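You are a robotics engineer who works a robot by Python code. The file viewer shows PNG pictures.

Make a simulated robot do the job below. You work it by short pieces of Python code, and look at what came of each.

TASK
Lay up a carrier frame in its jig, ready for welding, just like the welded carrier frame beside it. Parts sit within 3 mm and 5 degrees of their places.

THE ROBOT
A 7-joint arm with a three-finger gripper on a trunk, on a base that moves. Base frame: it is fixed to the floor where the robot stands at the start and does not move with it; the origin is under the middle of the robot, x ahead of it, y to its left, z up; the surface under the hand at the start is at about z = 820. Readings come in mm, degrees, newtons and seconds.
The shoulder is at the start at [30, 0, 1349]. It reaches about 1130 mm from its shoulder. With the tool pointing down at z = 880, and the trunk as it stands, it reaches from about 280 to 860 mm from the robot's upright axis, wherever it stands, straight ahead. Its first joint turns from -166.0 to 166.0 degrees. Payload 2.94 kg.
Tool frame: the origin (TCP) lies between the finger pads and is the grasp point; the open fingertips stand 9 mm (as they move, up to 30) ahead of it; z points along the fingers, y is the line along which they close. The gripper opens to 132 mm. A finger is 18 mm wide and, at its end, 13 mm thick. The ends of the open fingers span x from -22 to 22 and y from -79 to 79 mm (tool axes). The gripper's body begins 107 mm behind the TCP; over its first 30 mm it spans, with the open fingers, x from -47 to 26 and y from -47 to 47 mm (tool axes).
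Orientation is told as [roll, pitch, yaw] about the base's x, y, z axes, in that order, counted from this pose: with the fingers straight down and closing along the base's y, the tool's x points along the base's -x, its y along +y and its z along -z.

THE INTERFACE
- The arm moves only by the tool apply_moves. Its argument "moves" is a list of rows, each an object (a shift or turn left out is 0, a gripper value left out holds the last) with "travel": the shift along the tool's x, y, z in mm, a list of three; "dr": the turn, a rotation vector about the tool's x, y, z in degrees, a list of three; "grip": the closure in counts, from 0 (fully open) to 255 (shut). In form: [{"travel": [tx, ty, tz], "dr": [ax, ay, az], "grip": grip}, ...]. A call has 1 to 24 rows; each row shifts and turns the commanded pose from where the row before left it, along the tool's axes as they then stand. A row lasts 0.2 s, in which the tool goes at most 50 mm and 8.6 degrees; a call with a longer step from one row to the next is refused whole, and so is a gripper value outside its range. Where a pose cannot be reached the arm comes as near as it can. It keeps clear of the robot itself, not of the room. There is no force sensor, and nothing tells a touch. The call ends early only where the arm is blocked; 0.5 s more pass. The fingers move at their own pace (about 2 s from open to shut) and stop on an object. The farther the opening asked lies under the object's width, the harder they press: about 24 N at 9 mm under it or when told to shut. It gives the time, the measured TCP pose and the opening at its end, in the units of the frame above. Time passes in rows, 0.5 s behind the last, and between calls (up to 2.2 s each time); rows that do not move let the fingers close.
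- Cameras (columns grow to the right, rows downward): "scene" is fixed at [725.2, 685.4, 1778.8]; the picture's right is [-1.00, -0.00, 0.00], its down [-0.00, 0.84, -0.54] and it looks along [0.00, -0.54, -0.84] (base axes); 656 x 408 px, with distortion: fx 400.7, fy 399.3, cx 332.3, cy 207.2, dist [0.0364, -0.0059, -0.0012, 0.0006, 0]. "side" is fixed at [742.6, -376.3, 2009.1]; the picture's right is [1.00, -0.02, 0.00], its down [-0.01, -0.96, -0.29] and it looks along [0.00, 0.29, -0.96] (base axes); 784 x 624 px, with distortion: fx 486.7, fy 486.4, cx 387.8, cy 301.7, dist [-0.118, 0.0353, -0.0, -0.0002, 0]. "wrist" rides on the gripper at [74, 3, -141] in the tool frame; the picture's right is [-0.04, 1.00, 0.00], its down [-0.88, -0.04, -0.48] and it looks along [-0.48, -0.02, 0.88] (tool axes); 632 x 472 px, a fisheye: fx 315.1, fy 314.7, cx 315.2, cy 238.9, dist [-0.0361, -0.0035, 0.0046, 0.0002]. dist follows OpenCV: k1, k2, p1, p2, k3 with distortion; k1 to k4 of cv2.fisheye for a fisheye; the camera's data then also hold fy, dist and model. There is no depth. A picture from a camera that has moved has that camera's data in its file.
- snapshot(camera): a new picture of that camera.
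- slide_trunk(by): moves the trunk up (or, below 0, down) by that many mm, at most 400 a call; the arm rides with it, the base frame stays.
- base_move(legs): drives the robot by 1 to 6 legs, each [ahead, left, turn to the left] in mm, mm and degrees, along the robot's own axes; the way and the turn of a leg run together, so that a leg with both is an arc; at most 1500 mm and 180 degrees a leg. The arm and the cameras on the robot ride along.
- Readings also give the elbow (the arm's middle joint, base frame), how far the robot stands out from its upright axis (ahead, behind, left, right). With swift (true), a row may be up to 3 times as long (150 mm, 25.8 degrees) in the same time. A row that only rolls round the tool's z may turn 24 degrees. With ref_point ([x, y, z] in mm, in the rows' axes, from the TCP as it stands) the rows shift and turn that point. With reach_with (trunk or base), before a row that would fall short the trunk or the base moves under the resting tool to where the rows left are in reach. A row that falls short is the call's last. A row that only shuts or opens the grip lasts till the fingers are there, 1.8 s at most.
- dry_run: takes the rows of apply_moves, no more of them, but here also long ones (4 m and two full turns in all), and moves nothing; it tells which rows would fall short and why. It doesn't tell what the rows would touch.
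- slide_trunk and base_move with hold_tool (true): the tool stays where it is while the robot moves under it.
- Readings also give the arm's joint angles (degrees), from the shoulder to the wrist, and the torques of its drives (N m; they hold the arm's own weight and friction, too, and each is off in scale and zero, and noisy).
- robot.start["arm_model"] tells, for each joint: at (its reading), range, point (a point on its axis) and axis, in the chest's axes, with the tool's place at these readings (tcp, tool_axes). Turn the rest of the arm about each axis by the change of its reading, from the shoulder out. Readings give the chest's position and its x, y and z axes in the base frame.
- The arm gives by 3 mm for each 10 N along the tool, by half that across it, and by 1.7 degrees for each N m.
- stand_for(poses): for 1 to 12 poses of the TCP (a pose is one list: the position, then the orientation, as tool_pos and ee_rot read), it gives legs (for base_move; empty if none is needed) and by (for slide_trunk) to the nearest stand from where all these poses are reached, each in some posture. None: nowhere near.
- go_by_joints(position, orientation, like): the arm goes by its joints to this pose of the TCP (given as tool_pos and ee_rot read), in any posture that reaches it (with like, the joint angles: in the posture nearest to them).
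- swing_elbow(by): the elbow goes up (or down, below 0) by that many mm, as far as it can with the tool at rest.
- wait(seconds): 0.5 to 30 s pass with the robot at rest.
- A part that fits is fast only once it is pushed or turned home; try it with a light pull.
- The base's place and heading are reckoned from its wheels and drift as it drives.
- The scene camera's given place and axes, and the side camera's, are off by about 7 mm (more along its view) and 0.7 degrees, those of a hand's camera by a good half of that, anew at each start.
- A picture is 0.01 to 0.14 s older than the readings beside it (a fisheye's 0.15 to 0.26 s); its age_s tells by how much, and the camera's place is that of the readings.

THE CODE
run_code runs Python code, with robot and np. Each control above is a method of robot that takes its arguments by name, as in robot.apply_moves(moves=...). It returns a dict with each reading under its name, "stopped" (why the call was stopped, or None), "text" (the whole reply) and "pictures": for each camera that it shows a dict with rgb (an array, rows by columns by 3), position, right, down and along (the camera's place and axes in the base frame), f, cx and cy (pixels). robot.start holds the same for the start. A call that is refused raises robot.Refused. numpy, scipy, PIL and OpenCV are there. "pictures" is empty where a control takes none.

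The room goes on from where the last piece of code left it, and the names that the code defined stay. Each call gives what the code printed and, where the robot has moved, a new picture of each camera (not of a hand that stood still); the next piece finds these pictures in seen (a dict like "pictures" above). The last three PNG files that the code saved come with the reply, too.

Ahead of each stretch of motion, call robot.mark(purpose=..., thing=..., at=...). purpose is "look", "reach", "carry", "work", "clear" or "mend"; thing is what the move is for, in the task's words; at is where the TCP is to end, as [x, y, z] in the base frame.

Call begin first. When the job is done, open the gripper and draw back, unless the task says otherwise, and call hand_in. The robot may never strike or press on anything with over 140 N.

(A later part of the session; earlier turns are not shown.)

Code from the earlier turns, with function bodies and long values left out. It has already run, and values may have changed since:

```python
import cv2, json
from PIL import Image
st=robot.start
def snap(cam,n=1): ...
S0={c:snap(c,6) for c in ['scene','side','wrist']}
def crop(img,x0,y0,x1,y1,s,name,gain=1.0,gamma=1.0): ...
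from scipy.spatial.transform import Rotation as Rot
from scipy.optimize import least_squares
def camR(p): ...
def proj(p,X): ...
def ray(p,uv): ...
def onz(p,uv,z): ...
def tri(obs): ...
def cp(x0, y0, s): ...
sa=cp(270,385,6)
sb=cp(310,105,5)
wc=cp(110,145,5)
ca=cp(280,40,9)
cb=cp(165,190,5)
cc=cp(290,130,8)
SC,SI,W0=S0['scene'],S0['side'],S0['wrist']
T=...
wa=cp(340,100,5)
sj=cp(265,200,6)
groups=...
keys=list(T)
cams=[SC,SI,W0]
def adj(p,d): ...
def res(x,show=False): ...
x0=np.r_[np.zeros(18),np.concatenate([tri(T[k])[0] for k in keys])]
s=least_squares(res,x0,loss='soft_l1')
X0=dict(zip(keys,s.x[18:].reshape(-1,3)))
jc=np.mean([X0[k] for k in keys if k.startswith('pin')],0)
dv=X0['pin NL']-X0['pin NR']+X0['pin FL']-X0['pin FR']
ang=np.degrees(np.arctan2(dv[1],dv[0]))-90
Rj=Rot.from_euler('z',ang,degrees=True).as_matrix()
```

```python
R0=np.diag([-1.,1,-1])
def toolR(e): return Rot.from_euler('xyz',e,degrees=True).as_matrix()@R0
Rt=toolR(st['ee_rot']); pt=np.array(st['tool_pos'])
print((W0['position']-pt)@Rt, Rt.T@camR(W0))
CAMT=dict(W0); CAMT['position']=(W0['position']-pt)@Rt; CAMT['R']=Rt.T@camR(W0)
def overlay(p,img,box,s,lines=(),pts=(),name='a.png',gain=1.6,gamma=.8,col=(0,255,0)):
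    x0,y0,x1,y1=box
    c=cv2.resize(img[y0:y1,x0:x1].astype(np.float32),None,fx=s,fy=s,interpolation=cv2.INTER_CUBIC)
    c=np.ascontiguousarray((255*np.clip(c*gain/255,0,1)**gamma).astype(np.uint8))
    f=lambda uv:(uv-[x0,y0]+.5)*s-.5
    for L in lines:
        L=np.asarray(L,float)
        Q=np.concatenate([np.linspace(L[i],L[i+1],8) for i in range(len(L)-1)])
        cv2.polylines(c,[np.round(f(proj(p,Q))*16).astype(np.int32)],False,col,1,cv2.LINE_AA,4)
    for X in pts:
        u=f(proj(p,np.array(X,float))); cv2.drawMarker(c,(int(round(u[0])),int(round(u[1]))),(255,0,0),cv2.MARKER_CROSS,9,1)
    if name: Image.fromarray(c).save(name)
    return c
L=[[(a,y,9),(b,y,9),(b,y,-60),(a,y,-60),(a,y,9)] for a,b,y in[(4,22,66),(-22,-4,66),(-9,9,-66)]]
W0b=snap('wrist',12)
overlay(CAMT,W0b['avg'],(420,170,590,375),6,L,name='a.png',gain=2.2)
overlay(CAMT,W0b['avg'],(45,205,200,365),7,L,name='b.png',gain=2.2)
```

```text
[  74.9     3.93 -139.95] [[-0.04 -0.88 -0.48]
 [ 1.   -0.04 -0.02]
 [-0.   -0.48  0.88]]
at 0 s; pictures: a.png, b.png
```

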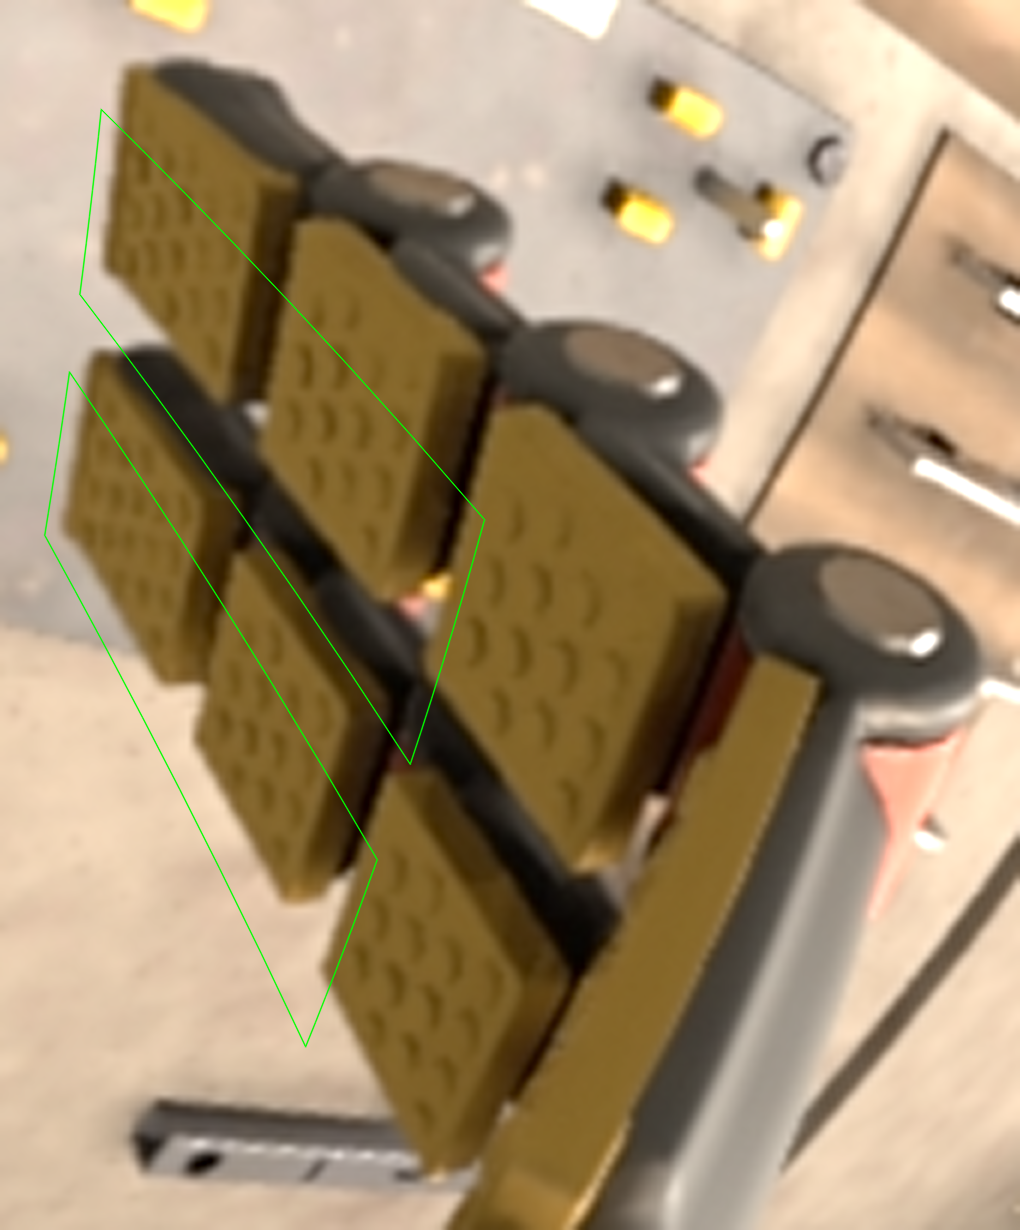

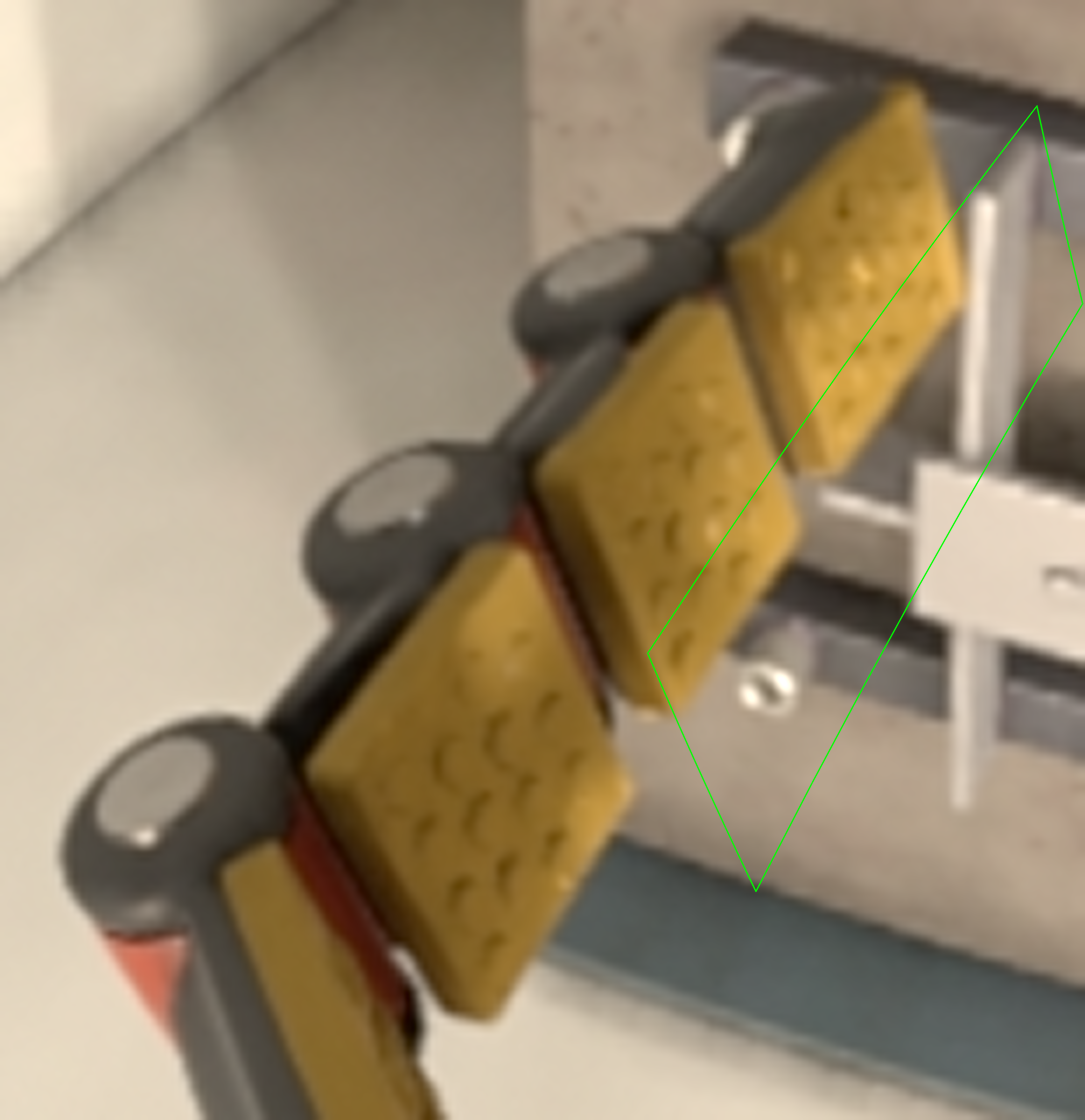

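```python
fa=cp(420,170,6); fb=cp(45,205,7)
tips={(22,66):fa(125,66),(4,66):fa(104,268),(-4,66):fa(93,354),(-22,66):fa(63,525),(9,-66):fb(918,84),(-9,-66):fb(968,300)}
for z in (9,0,-5):
    print(z,[onz(CAMT,uv,z)[:2] for uv in tips.values()])
def rf(x):
    c=adj(CAMT,x[:6]); r=[]
    for (a,b),uv in tips.items(): r+=list((proj(c,np.array([a,b,9.]))-uv)/0.5)
    return np.r_[r,x[:3]/8,x[3:6]/.4]
s=least_squares(rf,np.zeros(6)); print(s.x,s.fun)
# other pad corners
oth={'p1 base near':fa(270,188),'p1 base far':fa(218,405),'p3 base near':fa(678,602),'p3 base far':fa(575,862),'p3b base near':fa(520,985),'p3b base far':fa(428,1172)}
c=adj(CAMT,s.x)
for k,uv in oth.items():
    d=ray(c,uv)[0]; t=(66-c['position'][1])/d[1]; print(k,c['position']+t*d)
for k,uv in {'l3 near':fb(325,765),'l3 far':fb(497,1015),'l1 near':fb(745,252),'l1 far':fb(838,470)}.items():
    d=ray(c,uv)[0]; t=(-66-c['position'][1])/d[1]; print(k,c['position']+t*d)
```

```text
9 [array([26.03, 67.95]), array([ 6.57, 68.16]), array([-2.24, 68.23]), array([-20.98,  67.86]), array([ 11.54, -76.2 ]), array([ -8.34, -76.58])]
0 [array([28.98, 64.08]), array([10.7 , 64.28]), array([ 2.42, 64.35]), array([-15.18,  63.99]), array([ 15.37, -71.36]), array([ -3.31, -71.71])]
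-5 [array([30.62, 61.93]), array([12.99, 62.12]), array([ 5.01, 62.19]), array([-11.97,  61.85]), array([ 17.5 , -68.67]), array([ -0.52, -69.01])]
[-224.58   24.82  175.36   -4.1   -53.67   -5.6 ] [ -32.68  100.36  -11.65   21.62   -0.75  -12.97   28.38  -85.76   30.57   39.03  -16.57  -32.27  -28.07    3.1    21.92  -10.25 -134.18  -14.01]
p1 base near [-49.36  66.    10.22]
p1 base far [-35.65  66.    20.66]
p3 base near [-90.46  66.    35.25]
p3 base far [-81.9   66.    45.04]
p3b base near [-77.08  66.    50.66]
p3b base far [-68.31  66.    61.03]
l3 near [-69.07 -66.    49.01]
l3 far [-56.15 -66.    64.44]
l1 near [-29.75 -66.    16.68]
l1 far [-17.55 -66.    30.82]
at 0 s; pictures: none, as the robot has not moved
```

```python
def getR(p): return p['R'] if 'R' in p else camR(p)
def adj(p,d):
    q=dict(p); q['position']=p['position']+d[:3]; q['R']=Rot.from_rotvec(np.radians(d[3:6])).as_matrix()@getR(p); return q
s=least_squares(rf,np.zeros(6)); print(s.x,s.fun)
def yawR(y,roll=0,pitch=0): return toolR([roll,pitch,y])
CMD={'p':np.array(st['tool_pos'],float),'R':toolR(st['ee_rot']),'g':0}
LOG=[]
def rows_for(poses,grips,p=None,R=None):
    p=CMD['p'].copy() if p is None else p; R=CMD['R'].copy() if R is None else R; rows=[]
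    for (q,Q),g in zip(poses,grips):
        row={'travel':[float(a) for a in R.T@(q-p)],'dr':[float(a) for a in np.degrees(Rot.from_matrix(R.T@Q).as_rotvec())]}
        if g is not None: row['grip']=int(round(g))
        rows.append(row); p,R=q,Q
    return rows
def plan(way,Rend=None,vmax=40.,wmax=7.5,blend=30.,rot_span=(0,1),vend=None):
    # smooth path through way points with rounded corners and eased speed
    P=[CMD['p']]+[np.array(w,float) for w in way]
    pts=[P[0]]
    for i in range(1,len(P)-1):
        a,b,c=P[i-1:i+2]; la=np.linalg.norm(b-a); lc=np.linalg.norm(c-b)
        r1=min(blend,la*(.5 if i>1 else .7)); r2=min(blend,lc*(.5 if i<len(P)-2 else .7))
        s_=b+(a-b)/la*r1; e=b+(c-b)/lc*r2
        for t in np.linspace(0,1,12): pts.append((1-t)**2*s_+2*t*(1-t)*b+t*t*e)
    pts.append(P[-1]); pts=np.array(pts)
    S=np.r_[0,np.cumsum(np.linalg.norm(np.diff(pts,axis=0),axis=1)+1e-9)]
    Ra=CMD['R']; Rend=Ra if Rend is None else Rend
    rv=Rot.from_matrix(Ra.T@Rend).as_rotvec()
    for n in range(1,200):
        t=(np.arange(n)+.5)/n
        w=np.minimum(1,np.minimum((np.arange(n)+.8)/2.5,(n-np.arange(n)-.4)/3.0)); f=np.r_[0,np.cumsum(w)]/w.sum()
        g=np.clip((f-rot_span[0])/(rot_span[1]-rot_span[0]),0,1)
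        if np.diff(f).max()*S[-1]<=vmax and np.diff(g).max()*np.degrees(np.linalg.norm(rv))<=wmax: break
    return [(np.array([np.interp(a*S[-1],S,pts[:,k]) for k in range(3)]),Ra@Rot.from_rotvec(rv*b).as_matrix()) for a,b in zip(f[1:],g[1:])]
def run(poses,grips=None,quiet=False):
    global LAST
    if grips is None or np.isscalar(grips): grips=[grips]*len(poses)
    for i in range(0,len(poses),24):
        rows=rows_for(poses[i:i+24],grips[i:i+24])
        r=robot.apply_moves(moves=rows); LAST=r
        CMD['p'],CMD['R']=poses[i:i+24][-1][0].copy(),poses[i:i+24][-1][1].copy()
        if r['stopped']: print('STOPPED',r['text']); break
    e=np.array(r['tool_pos'])-CMD['p']; eo=np.degrees(Rot.from_matrix(toolR(r['ee_rot'])@CMD['R'].T).as_rotvec())
    LOG.append((CMD['p'].copy(),CMD['R'].copy(),{k:v for k,v in r.items() if k!='pictures'}))
    if not quiet: print(len(poses),'rows t',r['time_s'],'pos',r['tool_pos'],'rot',r['ee_rot'],'open',r['opening'],'err',e,eo,'\n joints',r['joint angles'],'tq',r['joint torques'],'base',r['robot x, y, heading'],'chest',r['chest position'])
    return r
PICS={'w0':W0b}
def wsnap(name,n=6):
    ims=[];ps=[]
    for i in range(n):
        r=robot.snapshot(camera='wrist'); p=r['pictures']['wrist']; ims.append(p['rgb'].astype(np.float32)); ps.append(np.r_[p['position'],p['along']])
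    p=dict(p); p['avg']=np.mean(ims,0); p['cmd']=(CMD['p'].copy(),CMD['R'].copy()); p['read']={k:v for k,v in r.items() if k!='pictures'}
    p['spread']=np.ptp(ps,axis=0)
    PICS[name]=p; return p
poses=plan([(520,-335,1060)],yawR(42))
print(robot.dry_run(moves=rows_for(poses+[(np.array([555,-410,860.]),yawR(72.4))],[None]*30))['text'])
robot.mark(purpose='reach',thing='side rail',at=[555,-410,865])
r=run(poses,80)
print(r['text'])
p=wsnap('w1'); print(p['spread'],p['read'].keys(),p['position'])
```

```text
[-7.72  2.44 12.86 -0.37 -0.2   0.08] [ 0.38 -0.72 -0.39 -0.24 -0.57 -0.55  0.22  1.85 -0.33  0.19  0.84 -0.42 -0.96  0.31  1.61 -0.93 -0.49  0.19]
every row is in reach
8 rows t 2.8 pos [518.1, -335.4, 1060.8] rot [-0.1, 0.2, 42.2] open 91.0 err [-1.9 -0.4  0.8] [-0.21  0.08  0.2 ] 
 joints [34.5, 25.4, 31.4, 86.4, 0.0, 36.5, -76.6] tq [2.23, -29.54, -20.49, -13.49, 0.05, 0.1, 0.0] base [-1.4, 0.4, 0.1] chest [5.9, -2.5, 1348.5]
time_s: 2.8
tool_pos: [518.1, -335.4, 1060.8]
ee_rot: [-0.1, 0.2, 42.2]
opening: 91.0
joint angles: [34.5, 25.4, 31.4, 86.4, 0.0, 36.5, -76.6]
joint torques: [2.23, -29.54, -20.49, -13.49, 0.05, 0.1, 0.0]
elbow: [283.4, -171.9, 1642.1]
joints allow a turn about the tool's z of: [240.0, -90.0]
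trunk travel left (down, up): [-413.0, 127.0]
robot x, y, heading: [-1.4, 0.4, 0.1]
stands out: [586.0, 270.0, 270.0, 404.0]
chest position: [5.9, -2.5, 1348.5]
chest axes: [[1.0, 0.0, -0.0044], [0.0, 1.0, 0.0017], [0.0044, -0.0017, 1.0]]
[0. 0. 0. 0. 0. 0.] dict_keys(['stopped', 'text', 'taken']) [ 461.3 -381.6 1201.8]
at 3 s; pictures: scene, wrist, side
```

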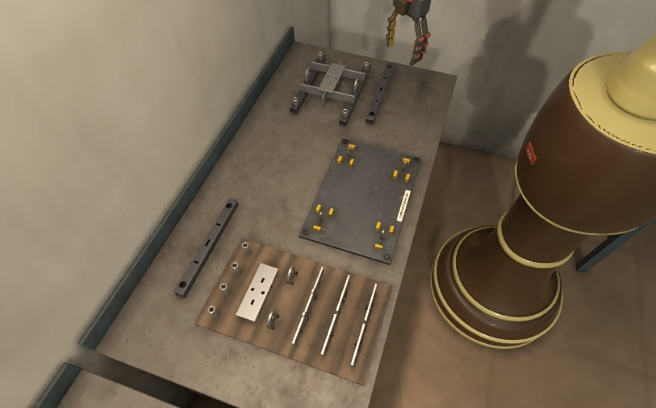

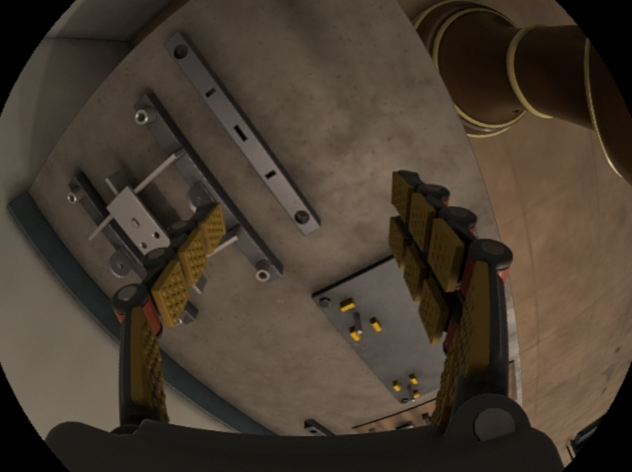

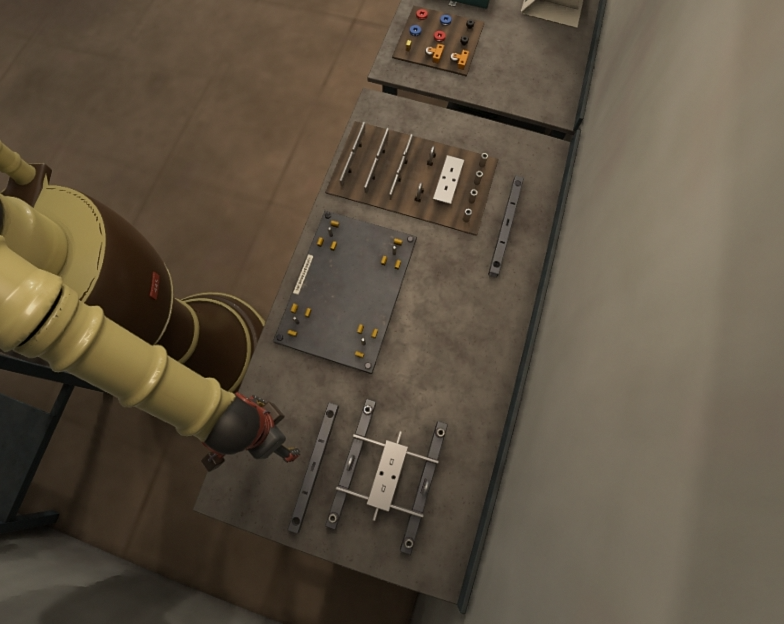

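```python
PICS['w1']['read']=LAST; PICS['w0']['read']=st
def wsnap(name,n=6):
    p=snap('wrist',n); p['cmd']=(CMD['p'].copy(),CMD['R'].copy()); p['read']={k:v for k,v in LAST.items() if k!='pictures'}
    PICS[name]=p; return p
r=run(plan([(553,-410,945)],yawR(72.4)),160)
p=wsnap('w2'); PICS['sc2']=snap('scene',3); PICS['si2']=snap('side',3)
for k in ['w0','w1','w2']:
    p=PICS[k]; Rt=toolR(p['read']['ee_rot']); print((p['position']-p['read']['tool_pos'])@Rt, np.degrees(Rot.from_matrix(Rt.T@camR(p)@CAMT['R'].T).as_rotvec()))
crop(PICS['w2']['avg'],0,0,632,472,2,'a.png',1.8,.8)
crop(PICS['w1']['avg'],50,20,450,420,3,'b.png',1.8,.8)
```

```text
7 rows t 4.7 pos [553.8, -408.6, 946.1] rot [-0.1, -0.2, 72.6] open 49.3 err [0.8 1.4 1.1] [ 0.16 -0.16  0.2 ] 
 joints [38.1, 44.4, 29.6, 70.3, 0.6, 35.3, -111.3] tq [2.4, -34.57, -21.55, -13.54, 0.11, 0.2, -0.01] base [-1.4, 0.4, 0.1] chest [7.7, -3.2, 1348.4]
[  74.9     3.93 -139.95] [0. 0. 0.]
[  73.6     3.68 -140.75] [0.11 0.09 0.12]
[  72.46    3.82 -140.76] [0.2  0.1  0.09]
at 5 s; pictures: scene, wrist, side, a.png, b.png
```

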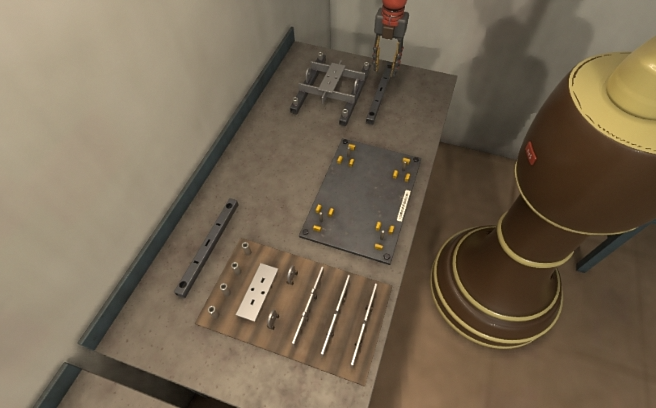

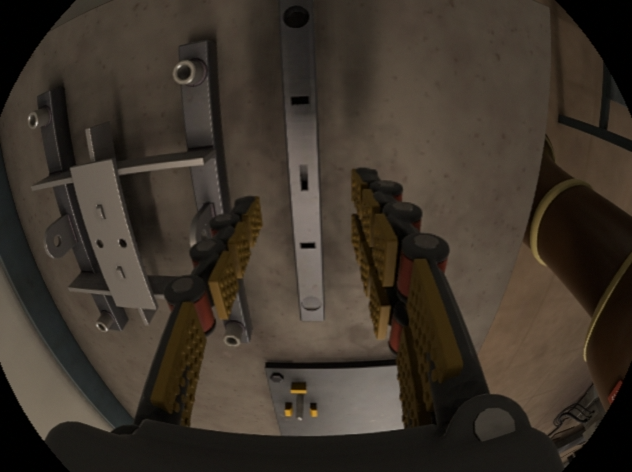

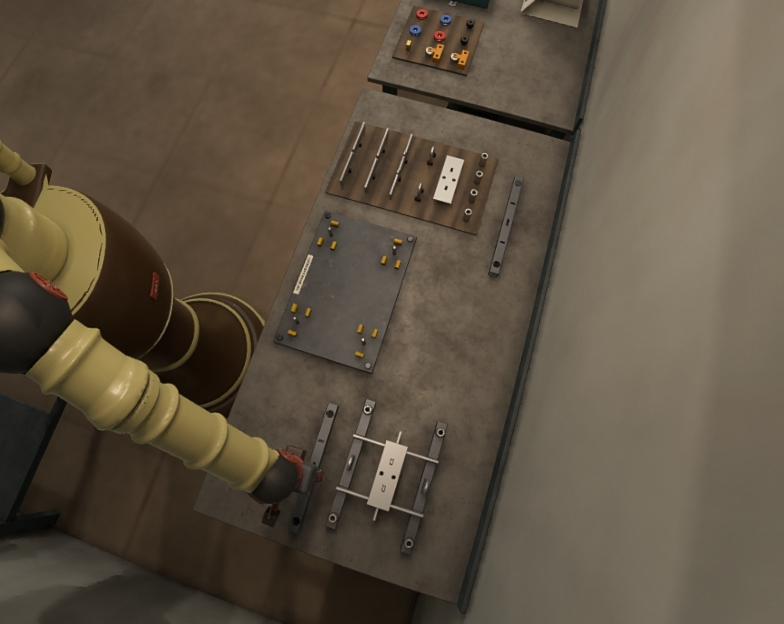

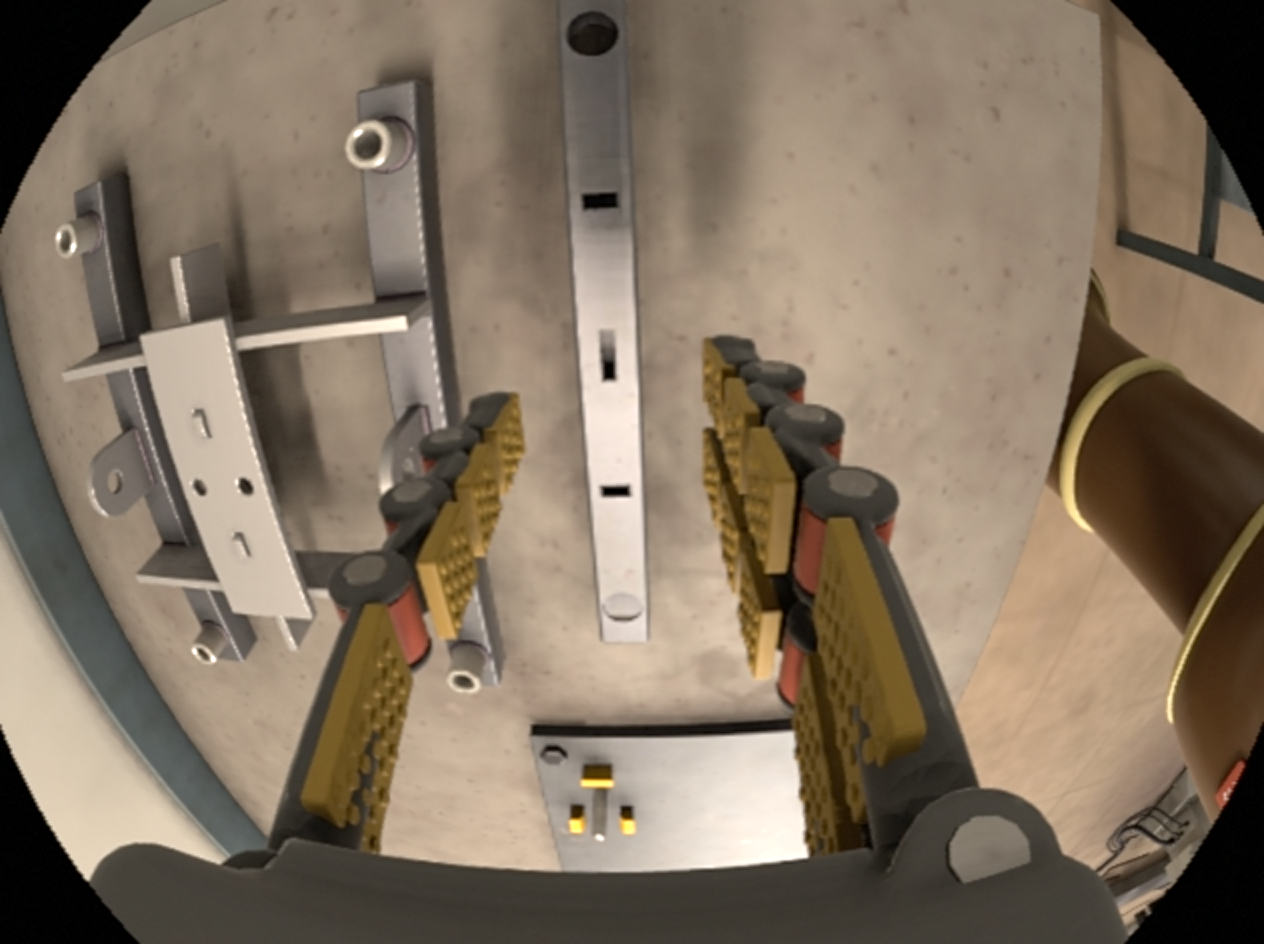

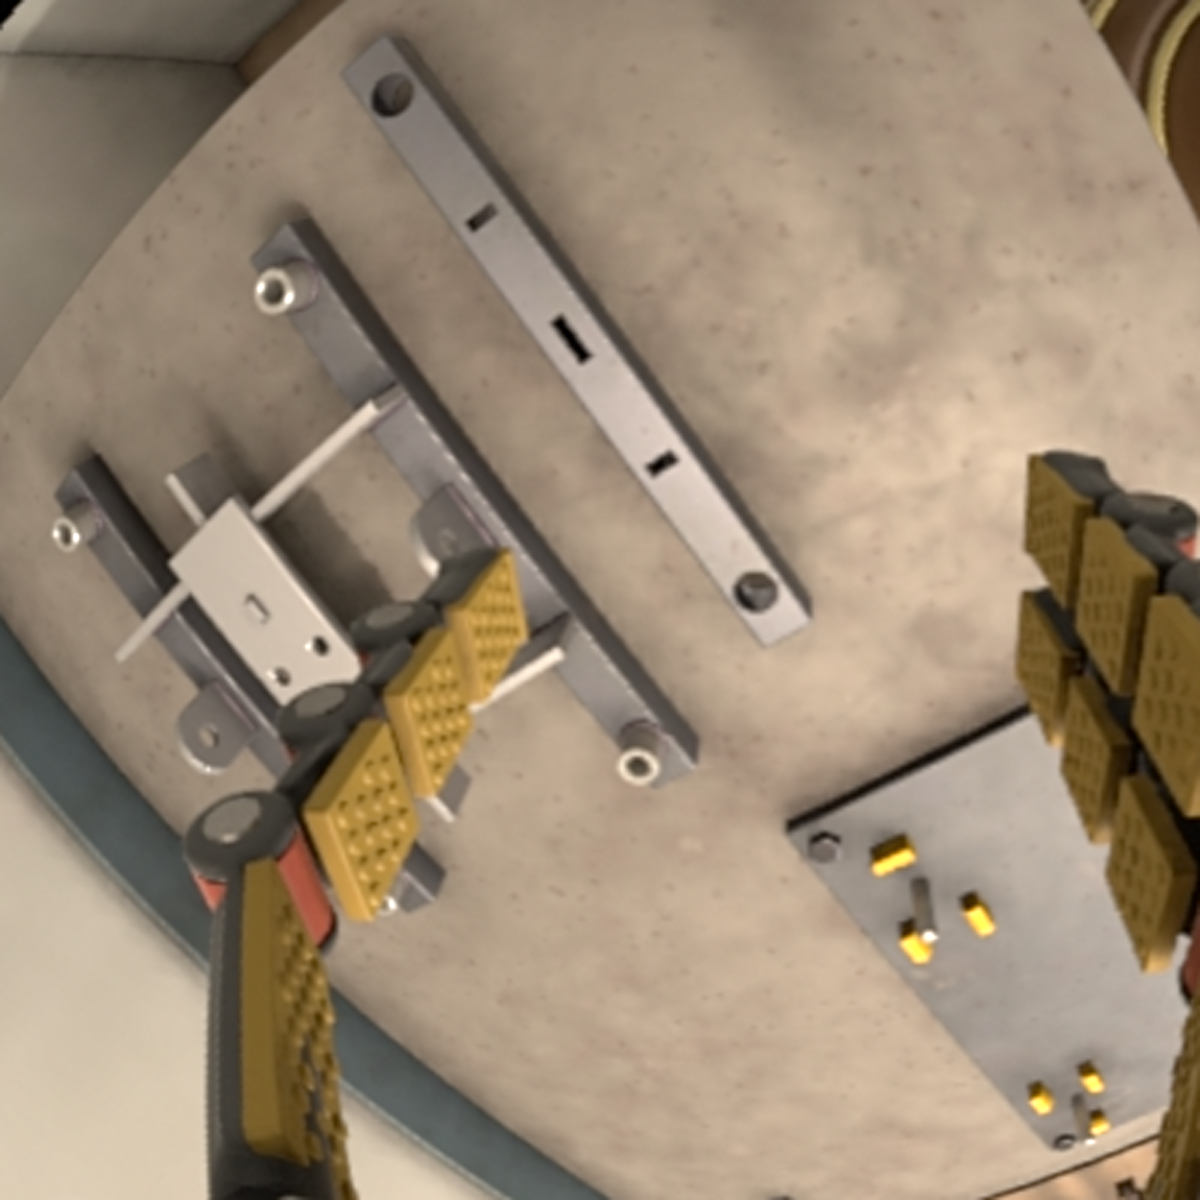

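```python
crop(PICS['w2']['avg'],150,0,390,230,5,'a.png',1.7,.8)
crop(PICS['w2']['avg'],200,220,420,440,5,'b.png',1.4,.8)
crop(PICS['w2']['avg'],15,80,195,345,4,'c.png',1.5,.8)
```

```text
at 5 s; pictures: a.png, b.png, c.png
```

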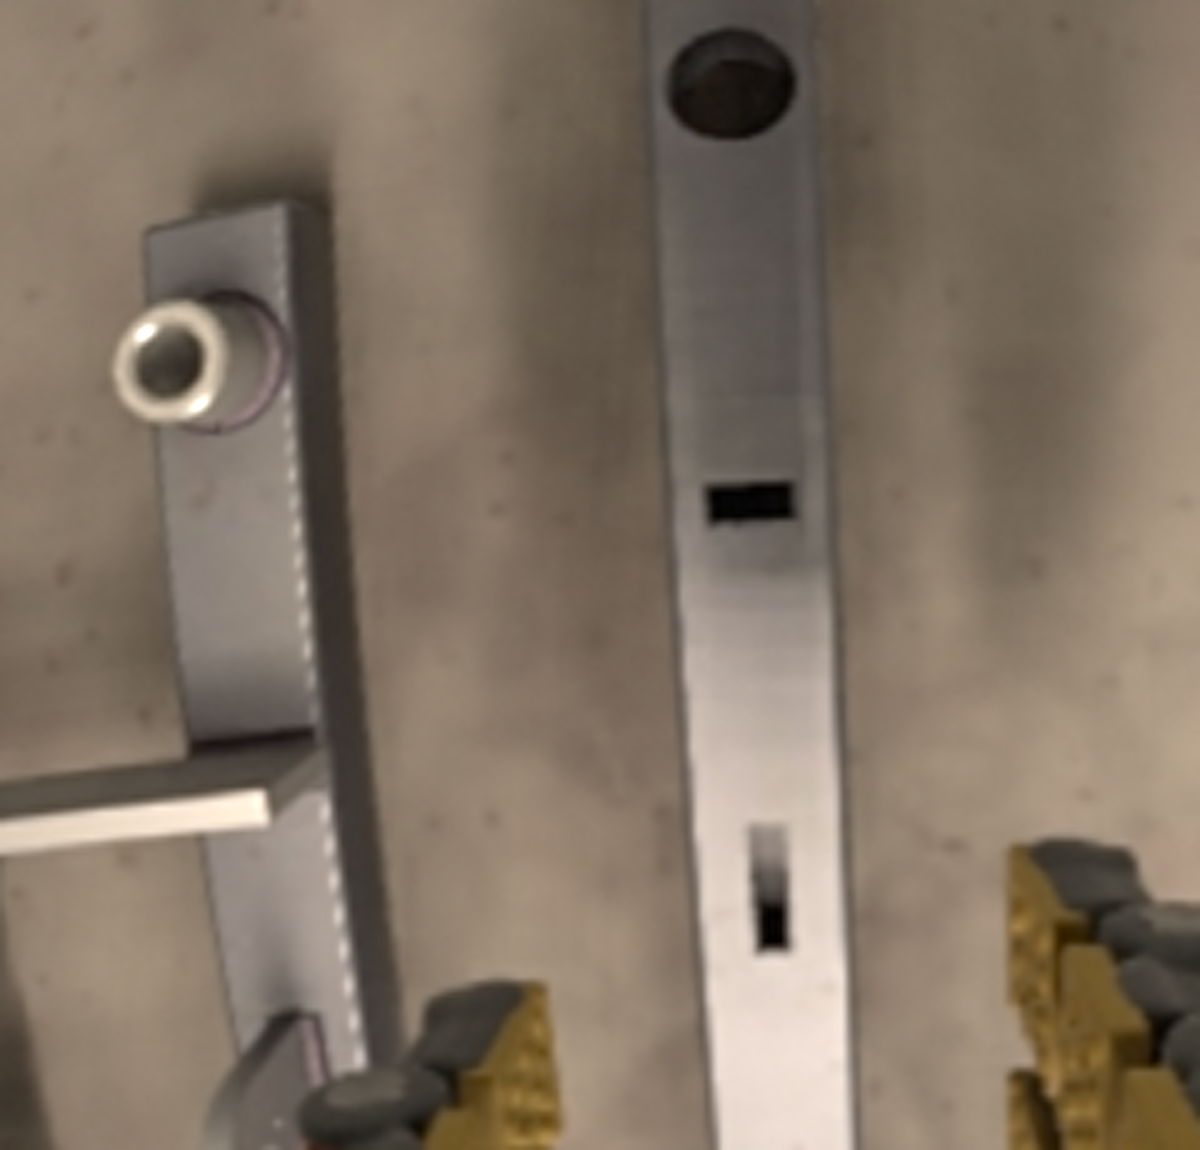

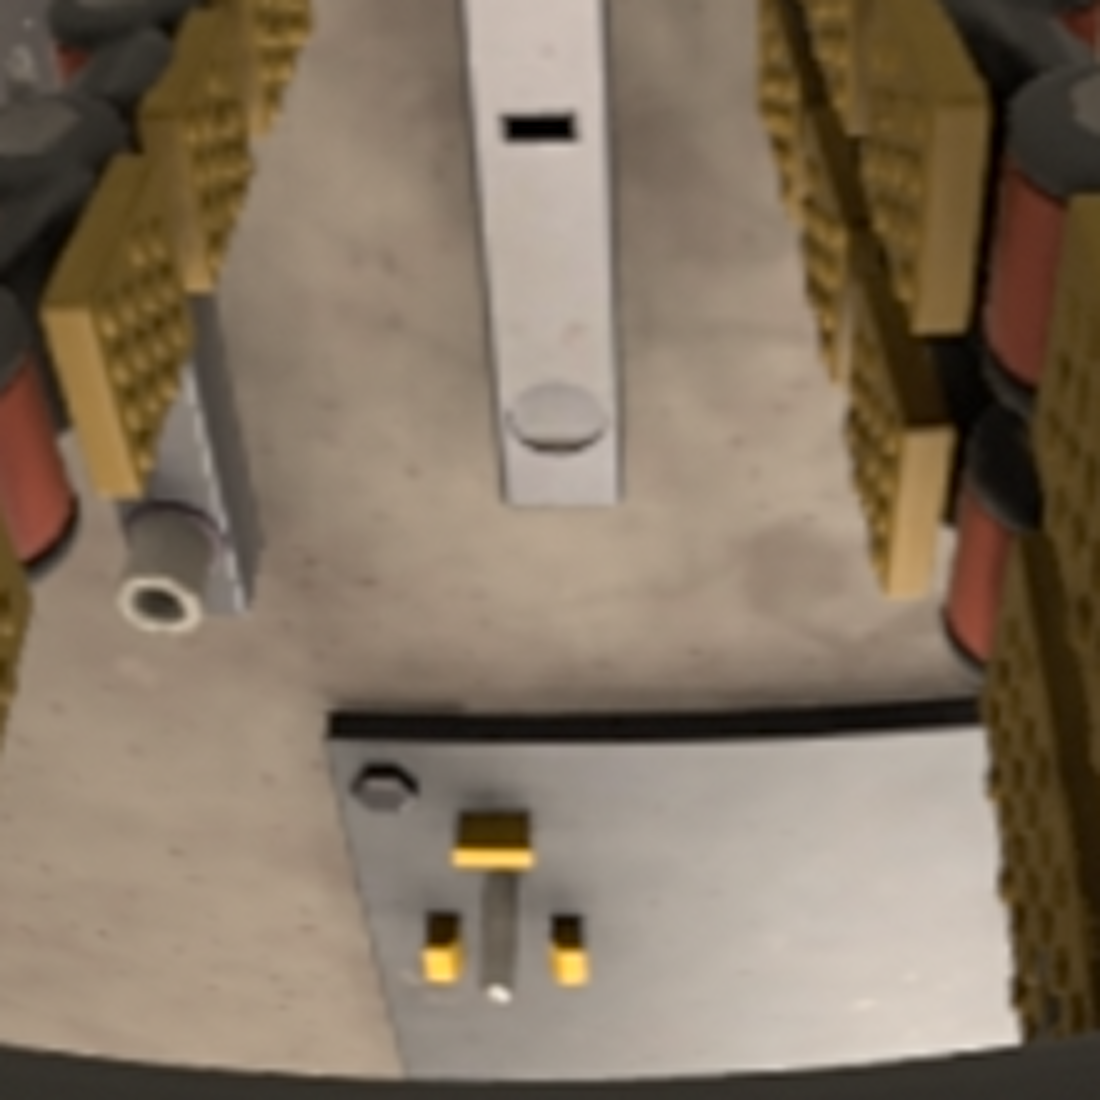

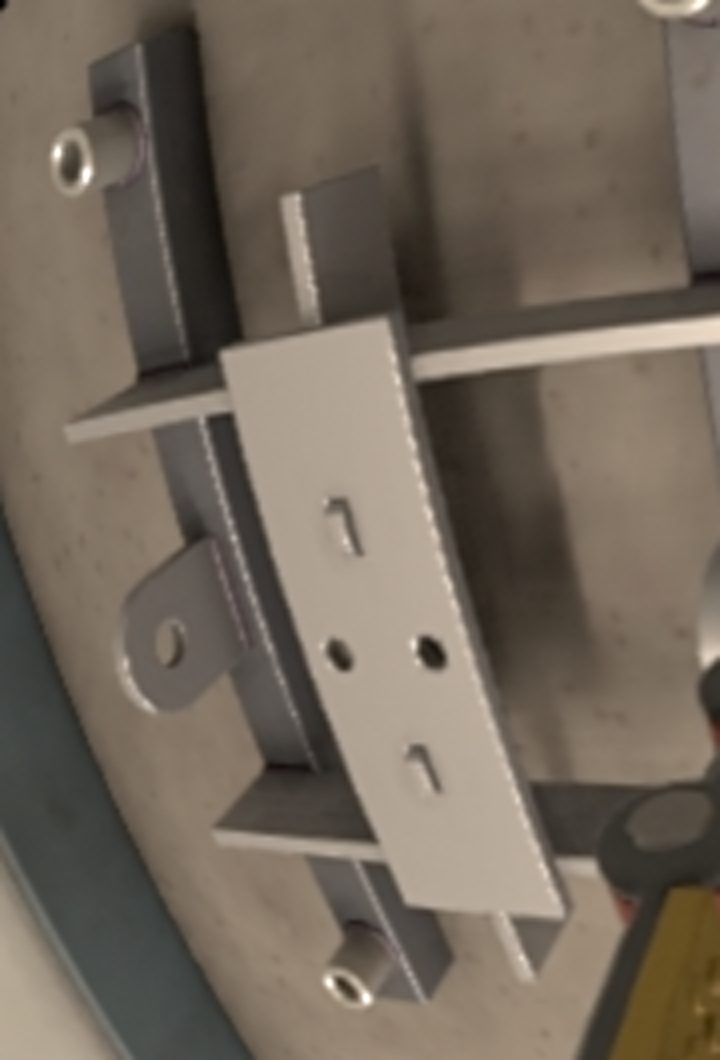

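```python
PICS['sc']=SC; PICS['si']=SI
OBS={}
nm={id(SC):'sc',id(SI):'si',id(W0):'w0'}
for k,o in T.items():
    for p,uv in o: OBS[(nm[id(p)],k)]=np.array(uv)
def add(pic,f,d):
    for k,v in d.items(): OBS[(pic,k)]=f(*v)
add('w2',cp(150,0,5),{'rail1 hole R':(732,84),'rail1 sR':(750,502),'rail1 mid':(770,889),'ref bush NR':(169,361)})
add('w2',cp(200,220,5),{'rail1 sL':(540,128),'rail1 hole L':(557,416),'ref bush NL':(159,603),'bolt FR':(384,793),'pin FR':(499,993),'y FR e':(493,857),'y FR f':(441,965),'y FR n':(570,967)})
add('w2',cp(15,80,4),{'ref bush FR':(73,161),'ref bush FL':(349,988),'ref top hF':(337,655),'ref top hN':(430,653)})
add('w1',cp(50,20,3),{'rail1 hole R':(392,95),'rail1 sR':(482,217),'rail1 mid':(572,339),'rail1 sL':(662,463),'rail1 hole L':(756,591),'ref bush NR':(274,292),'ref bush NL':(638,766),'ref bush FR':(66,534),'ref top hF':(280,676),'ref top hN':(318,646),'bolt FR':(824,848),'pin FR':(929,935),'y FR e':(894,857),'y FR n':(981,917),'y FL n':(1093,1079),'y FL f':(1041,1100),'bolt FL':(1064,1142),'pin FL':(1090,1140)})
# nominal mount
Rm=Rot.from_matrix([toolR(PICS[k]['read']['ee_rot']).T@camR(PICS[k]) for k in ['w0','w1','w2']]).mean().as_matrix()
pm=np.array([74.,3.4,-140.6])
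def toolpose(p):
    R=camR(p)@Rm.T; return p['position']-R@pm,R
def eul(R): return Rot.from_matrix(R@R0).as_euler('xyz',degrees=True)
for k in ['w0','w1','w2']:
    a,b=toolpose(PICS[k]); print(k,a,eul(b),PICS[k]['read']['tool_pos'],PICS[k]['read']['ee_rot'])
CAMT=dict(W0); CAMT['position']=pm; CAMT['R']=Rm
def wcam(p,he,d=np.zeros(6)):
    a,b=toolpose(p); c=adj(CAMT,he); q=dict(p)
    b=Rot.from_rotvec(np.radians(d[3:])).as_matrix()@b
    q['position']=a+d[:3]+b@c['position']; q['R']=b@c['R']; return q
def BA(wn,sp=.4,sr=.1,fing=True):
    keys=sorted({k for _,k in OBS}); nw=len(wn)
    byp={n:[(keys.index(k),uv) for (m,k),uv in OBS.items() if m==n] for n in ['sc','si']+wn}
    byp={n:(np.array([a for a,b in v]),np.array([b for a,b in v])) for n,v in byp.items()}
    gi=[[keys.index(k) for k in g] for g in groups]
    def cams_(x):
        c={'sc':adj(SC,x[:6]),'si':adj(SI,x[6:12])}
        for i,n in enumerate(wn): c[n]=wcam(PICS[n],x[12:18],x[18+6*i:24+6*i])
        return c
    def f(x):
        c=cams_(x); X=x[18+6*nw:].reshape(-1,3); r=[]
        for n,(ii,uv) in byp.items(): r.append(((proj(c[n],X[ii])-uv)/.3).ravel())
        for g in gi: r.append((X[g,2]-X[g,2].mean())/.3)
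        for i,(p,a,al,b) in enumerate([(SC,5,18,.45),(SI,5,18,.45),(CAMT,2.5,10,.3)]):
            r.append(x[6*i:6*i+3]@getR(p)/[a,a,al]); r.append(x[6*i+3:6*i+6]/b)
        r.append((x[18:18+6*nw].reshape(-1,6)/([sp]*3+[sr]*3)).ravel())
        if fing:
            cc_=adj(CAMT,x[12:18])
            for (a,b),uv in tips.items(): r.append((proj(cc_,np.array([a,b,9.]))-uv)/1.5)
        return np.concatenate(r)
    x0=np.r_[np.zeros(18+6*nw),np.concatenate([X0[k] for k in keys])]
    s=least_squares(f,x0,loss='soft_l1'); C=np.sqrt(np.diag(np.linalg.inv(s.jac.T@s.jac)))
    print('cost',s.cost,len(s.fun)); print(s.x[:18+6*nw].reshape(-1,6)); print('sd he',C[12:18])
    return s.x,dict(zip(keys,s.x[18+6*nw:].reshape(-1,3))),cams_(s.x)
for fing in (False,True):
    x,X1,C1=BA(['w0','w1','w2'],fing=fing)
    for k in ['rail1 hole L','rail1 hole R','rail1 mid','pin FR','pin NR','pin FL','pin NL','bolt FR','ref bush NR','ref top hN']: print(k,X1[k])
    print(np.linalg.norm(X1['rail1 hole L']-X1['rail1 hole R']),np.linalg.norm(X1['pin FR']-X1['pin NR']))
HE=x[12:18]
```

```text
w0 [ 476.27 -244.23 1156.73] [ 0.    0.14 -0.03] [477.0, -245.1, 1157.3] [-0.1, 0.2, -0.1]
w1 [ 518.21 -335.03 1060.91] [-0.11  0.23 42.15] [518.1, -335.4, 1060.8] [-0.1, 0.2, 42.2]
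w2 [ 554.08 -407.18  946.22] [-0.2  -0.16 72.58] [553.8, -408.6, 946.1] [-0.1, -0.2, 72.6]
cost 45.58879502807708 380
[[ -3.48  10.29  13.4   -0.21   0.    -0.02]
 [ -0.44   3.16 -13.66   0.27   0.56  -0.2 ]
 [ -8.06   3.96  10.51  -0.17  -0.39  -0.09]
 [ -0.08   0.03  -0.03   0.01  -0.01  -0.  ]
 [  0.66   0.07   0.01   0.16  -0.08  -0.02]
 [ -0.3   -0.12   0.03  -0.25   0.01   0.03]]
sd he [1.35 1.21 5.69 0.11 0.15 0.21]
rail1 hole L [ 596.77 -283.89  846.22]
rail1 hole R [ 522.06 -520.5   846.39]
rail1 mid [ 559.51 -402.21  846.33]
pin FR [ 676.11 -113.42  871.42]
pin NR [511.81 -57.45 871.5 ]
pin FL [755.93 121.86 871.63]
pin NL [591.6  177.49 871.51]
bolt FR [ 685.93 -170.26  837.83]
ref bush NR [ 607.   -512.47  864.56]
ref top hN [ 715.35 -417.59  881.52]
248.12488900504792 173.57277323596566
cost 47.46652567577127 392
[[ -3.02  12.07  11.84  -0.2    0.01  -0.04]
 [ -0.52   2.93 -14.46   0.23   0.54  -0.22]
 [ -6.69   3.82  13.98  -0.17  -0.45  -0.06]
 [  0.01  -0.08   0.08  -0.01  -0.04  -0.01]
 [  0.69   0.14   0.03   0.12  -0.07  -0.01]
 [ -0.6   -0.07  -0.1   -0.31   0.03   0.04]]
sd he [0.6  0.57 0.81 0.11 0.14 0.17]
rail1 hole L [ 596.57 -284.58  841.88]
rail1 hole R [ 521.53 -521.89  842.04]
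rail1 mid [ 559.14 -403.21  841.98]
pin FR [ 676.18 -113.65  867.2 ]
pin NR [511.4  -57.52 867.28]
pin FL [756.29 122.21 867.41]
pin NL [591.51 177.95 867.28]
bolt FR [ 686.02 -170.67  833.54]
ref bush NR [ 606.74 -513.86  860.36]
ref top hN [ 715.45 -418.73  877.38]
248.8953635859257 174.08317924268596
at 5 s; pictures: none, as the robot has not moved
```

```python
c2=C1['w2']; A=cp(150,0,5); B=cp(200,220,5); Cc=cp(15,80,4)
rc=X1['rail1 mid']; d=X1['rail1 hole L']-X1['rail1 hole R']; ry=np.degrees(np.arctan2(d[1],d[0])); print(rc,ry,(X1['rail1 hole L']+X1['rail1 hole R'])/2)
Rr=Rot.from_euler('z',ry-90,degrees=True).as_matrix()
def loc(uv,z=842): return (onz(c2,uv,z)-rc)@Rr
for n,uv in {'L edge':A(672,500),'R edge':A(835,500),'L edge2':B(474,128),'R edge2':B(613,128),'end l':B(504,505),'end r':B(623,503),'slot a':A(706,486),'slot b':A(794,481),'slot c':A(795,519),'slot d':A(708,523),'mid a':A(751,826),'mid b':A(788,825),'mid c':A(791,951),'mid d':A(755,952),'hole l':A(668,86),'hole r':A(796,82),'hole t':A(732,28),'hole b':A(731,140)}.items(): print(n,loc(uv))
# height of ref rail: vertical edge
def vert(c,uvtop,uvbot,ztop):
    P=onz(c,uvtop,ztop); f=lambda z:proj(c,np.r_[P[:2],z[0]])-uvbot
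    s=least_squares(f,[ztop-10]); return P,s.x[0],s.fun
print(vert(c2,Cc(140,42),Cc(196,24),842), vert(c2,A(287,201),A(331,206),842), vert(c2,Cc(427,1003),Cc(453,957),842))
print('jig',vert(c2,B(329,738),B(329,712),830))
print('cross',vert(c2,A(266,790),A(318,745),872))
cT=adj(CAMT,HE)
def ony(c,uv,y):
    d=ray(c,uv)[0]; return c['position']+d*(y-c['position'][1])/d[1]
def onx(c,uv,x):
    d=ray(c,uv)[0]; return c['position']+d*(x-c['position'][0])/d[0]
print('tips 49',onx(cT,A(1009,846),22),onx(cT,A(1008,1003),4),onx(cT,A(546,982),9),onx(cT,A(563,1135),-9))
Bq=cp(50,20,3); print('tips 91',onx(cT,Bq(1030,456),22),onx(cT,Bq(1024,556),4),onx(cT,Bq(1016,675),-22),onx(cT,Bq(513,550),9),onx(cT,Bq(528,638),-9))
print('tips 132',[onx(cT,uv,a) for (a,b),uv in tips.items()])
# rail in the tool frame now
Rtool=c2['R']@cT['R'].T; ptool=c2['position']-Rtool@cT['position']; print(ptool,eul(Rtool),CMD['p'],(rc-ptool)@Rtool)
```

```text
[ 559.14 -403.21  841.98] 72.45345228055466 [ 559.05 -403.24  841.96]
L edge [ 11.24 -60.85   0.02]
R edge [-12.12 -59.58   0.02]
L edge2 [11.08 59.48  0.02]
R edge2 [-12.43  60.36   0.02]
end l [ 11.71 147.22   0.02]
end r [-12.2  147.5    0.02]
slot a [  6.24 -62.62   0.02]
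slot b [ -6.38 -62.68   0.02]
slot c [ -6.28 -56.96   0.02]
slot d [  6.24 -57.03   0.02]
mid a [  2.41 -10.2    0.02]
mid b [ -3.18 -10.11   0.02]
mid c [-2.68 10.32  0.02]
mid d [ 2.92 10.25  0.02]
hole l [   8.89 -125.04    0.02]
hole r [  -9.11 -124.39    0.02]
hole t [  -0.46 -133.87    0.02]
hole b [   0.35 -115.57    0.02]
(array([ 752.45, -587.33,  842.  ]), np.float64(819.3646394662716), array([0.31, 1.7 ])) (array([ 587.28, -532.64,  842.  ]), np.float64(821.4989729144646), array([-0.55,  1.68])) (array([ 844.77, -307.92,  842.  ]), np.float64(819.7635599804846), array([0.27, 0.17]))
jig (array([ 691.62, -192.15,  830.  ]), np.float64(821.4712338478828), array([0.73, 0.1 ]))
cross (array([ 614.09, -450.44,  872.  ]), np.float64(846.633738974074), array([0.54, 0.73]))
tips 49 [22.   24.47 28.25] [ 4.   24.53 29.6 ] [  9.   -24.66  28.84] [ -9.   -24.76  28.19]
tips 91 [22.   44.95 22.25] [ 4.   44.67 21.6 ] [-22.    45.72  25.24] [  9.   -44.32  22.1 ] [ -9.   -44.85  23.15]
tips 132 [array([22.  , 65.52,  8.32]), array([ 4.  , 66.  ,  8.89]), array([-4.  , 66.04,  8.75]), array([-22.  ,  66.29,  10.02]), array([  9.  , -65.26,   8.05]), array([ -9.  , -65.59,   7.9 ])]
[ 553.48 -407.25  946.13] [-0.27  0.14 72.62] [ 553. -410.  945.] [ -5.79  -3.71 104.15]
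at 5 s; pictures: none, as the robot has not moved
```

```python
tgt=np.array([559.1,-403.2,855.5])-np.array([0.3,1.8,0.9])
r=run(plan([tgt+[0,0,45],tgt],yawR(72.3),vmax=25),172)
p=wsnap('w3'); print(toolpose(p)[0],eul(toolpose(p)[1]))
def rail_lines(c,yaw,z=None):
    R=Rot.from_euler('z',yaw-90,degrees=True).as_matrix(); L=[]
    def rect(u,v,a,b,zz=0): return [(u-a,v-b,zz),(u+a,v-b,zz),(u+a,v+b,zz),(u-a,v+b,zz),(u-a,v-b,zz)]
    t=np.linspace(0,2*np.pi,17)
    L=[rect(0,0,12,147.5),rect(0,59.8,6.3,2.85),rect(0,-59.8,6.3,2.85),rect(0,0,2.85,10.2)]+[np.c_[9*np.cos(t),9*np.sin(t)+s*124.45,0*t] for s in(1,-1)]
    return [np.array(l)@R.T+c for l in L]
overlay(wcam(p,HE),p['avg'],(170,0,470,440),3,rail_lines(rc,ry),name='a.png');
```

```text
6 rows t 6.3 pos [561.4, -403.6, 861.9] rot [-0.6, -0.5, 72.2] open 46.1 err [2.6 1.4 7.3] [ 0.29 -0.72 -0.1 ] 
 joints [37.5, 53.9, 30.1, 64.1, 1.3, 31.1, -110.8] tq [5.24, -31.51, -17.56, -11.34, -0.71, -0.08, -0.1] base [-1.4, 0.4, 0.1] chest [7.4, -2.4, 1348.5]
[ 561.92 -401.06  860.13] [-0.59 -0.3  72.15]
at 6 s; pictures: scene, wrist, side, a.png
```

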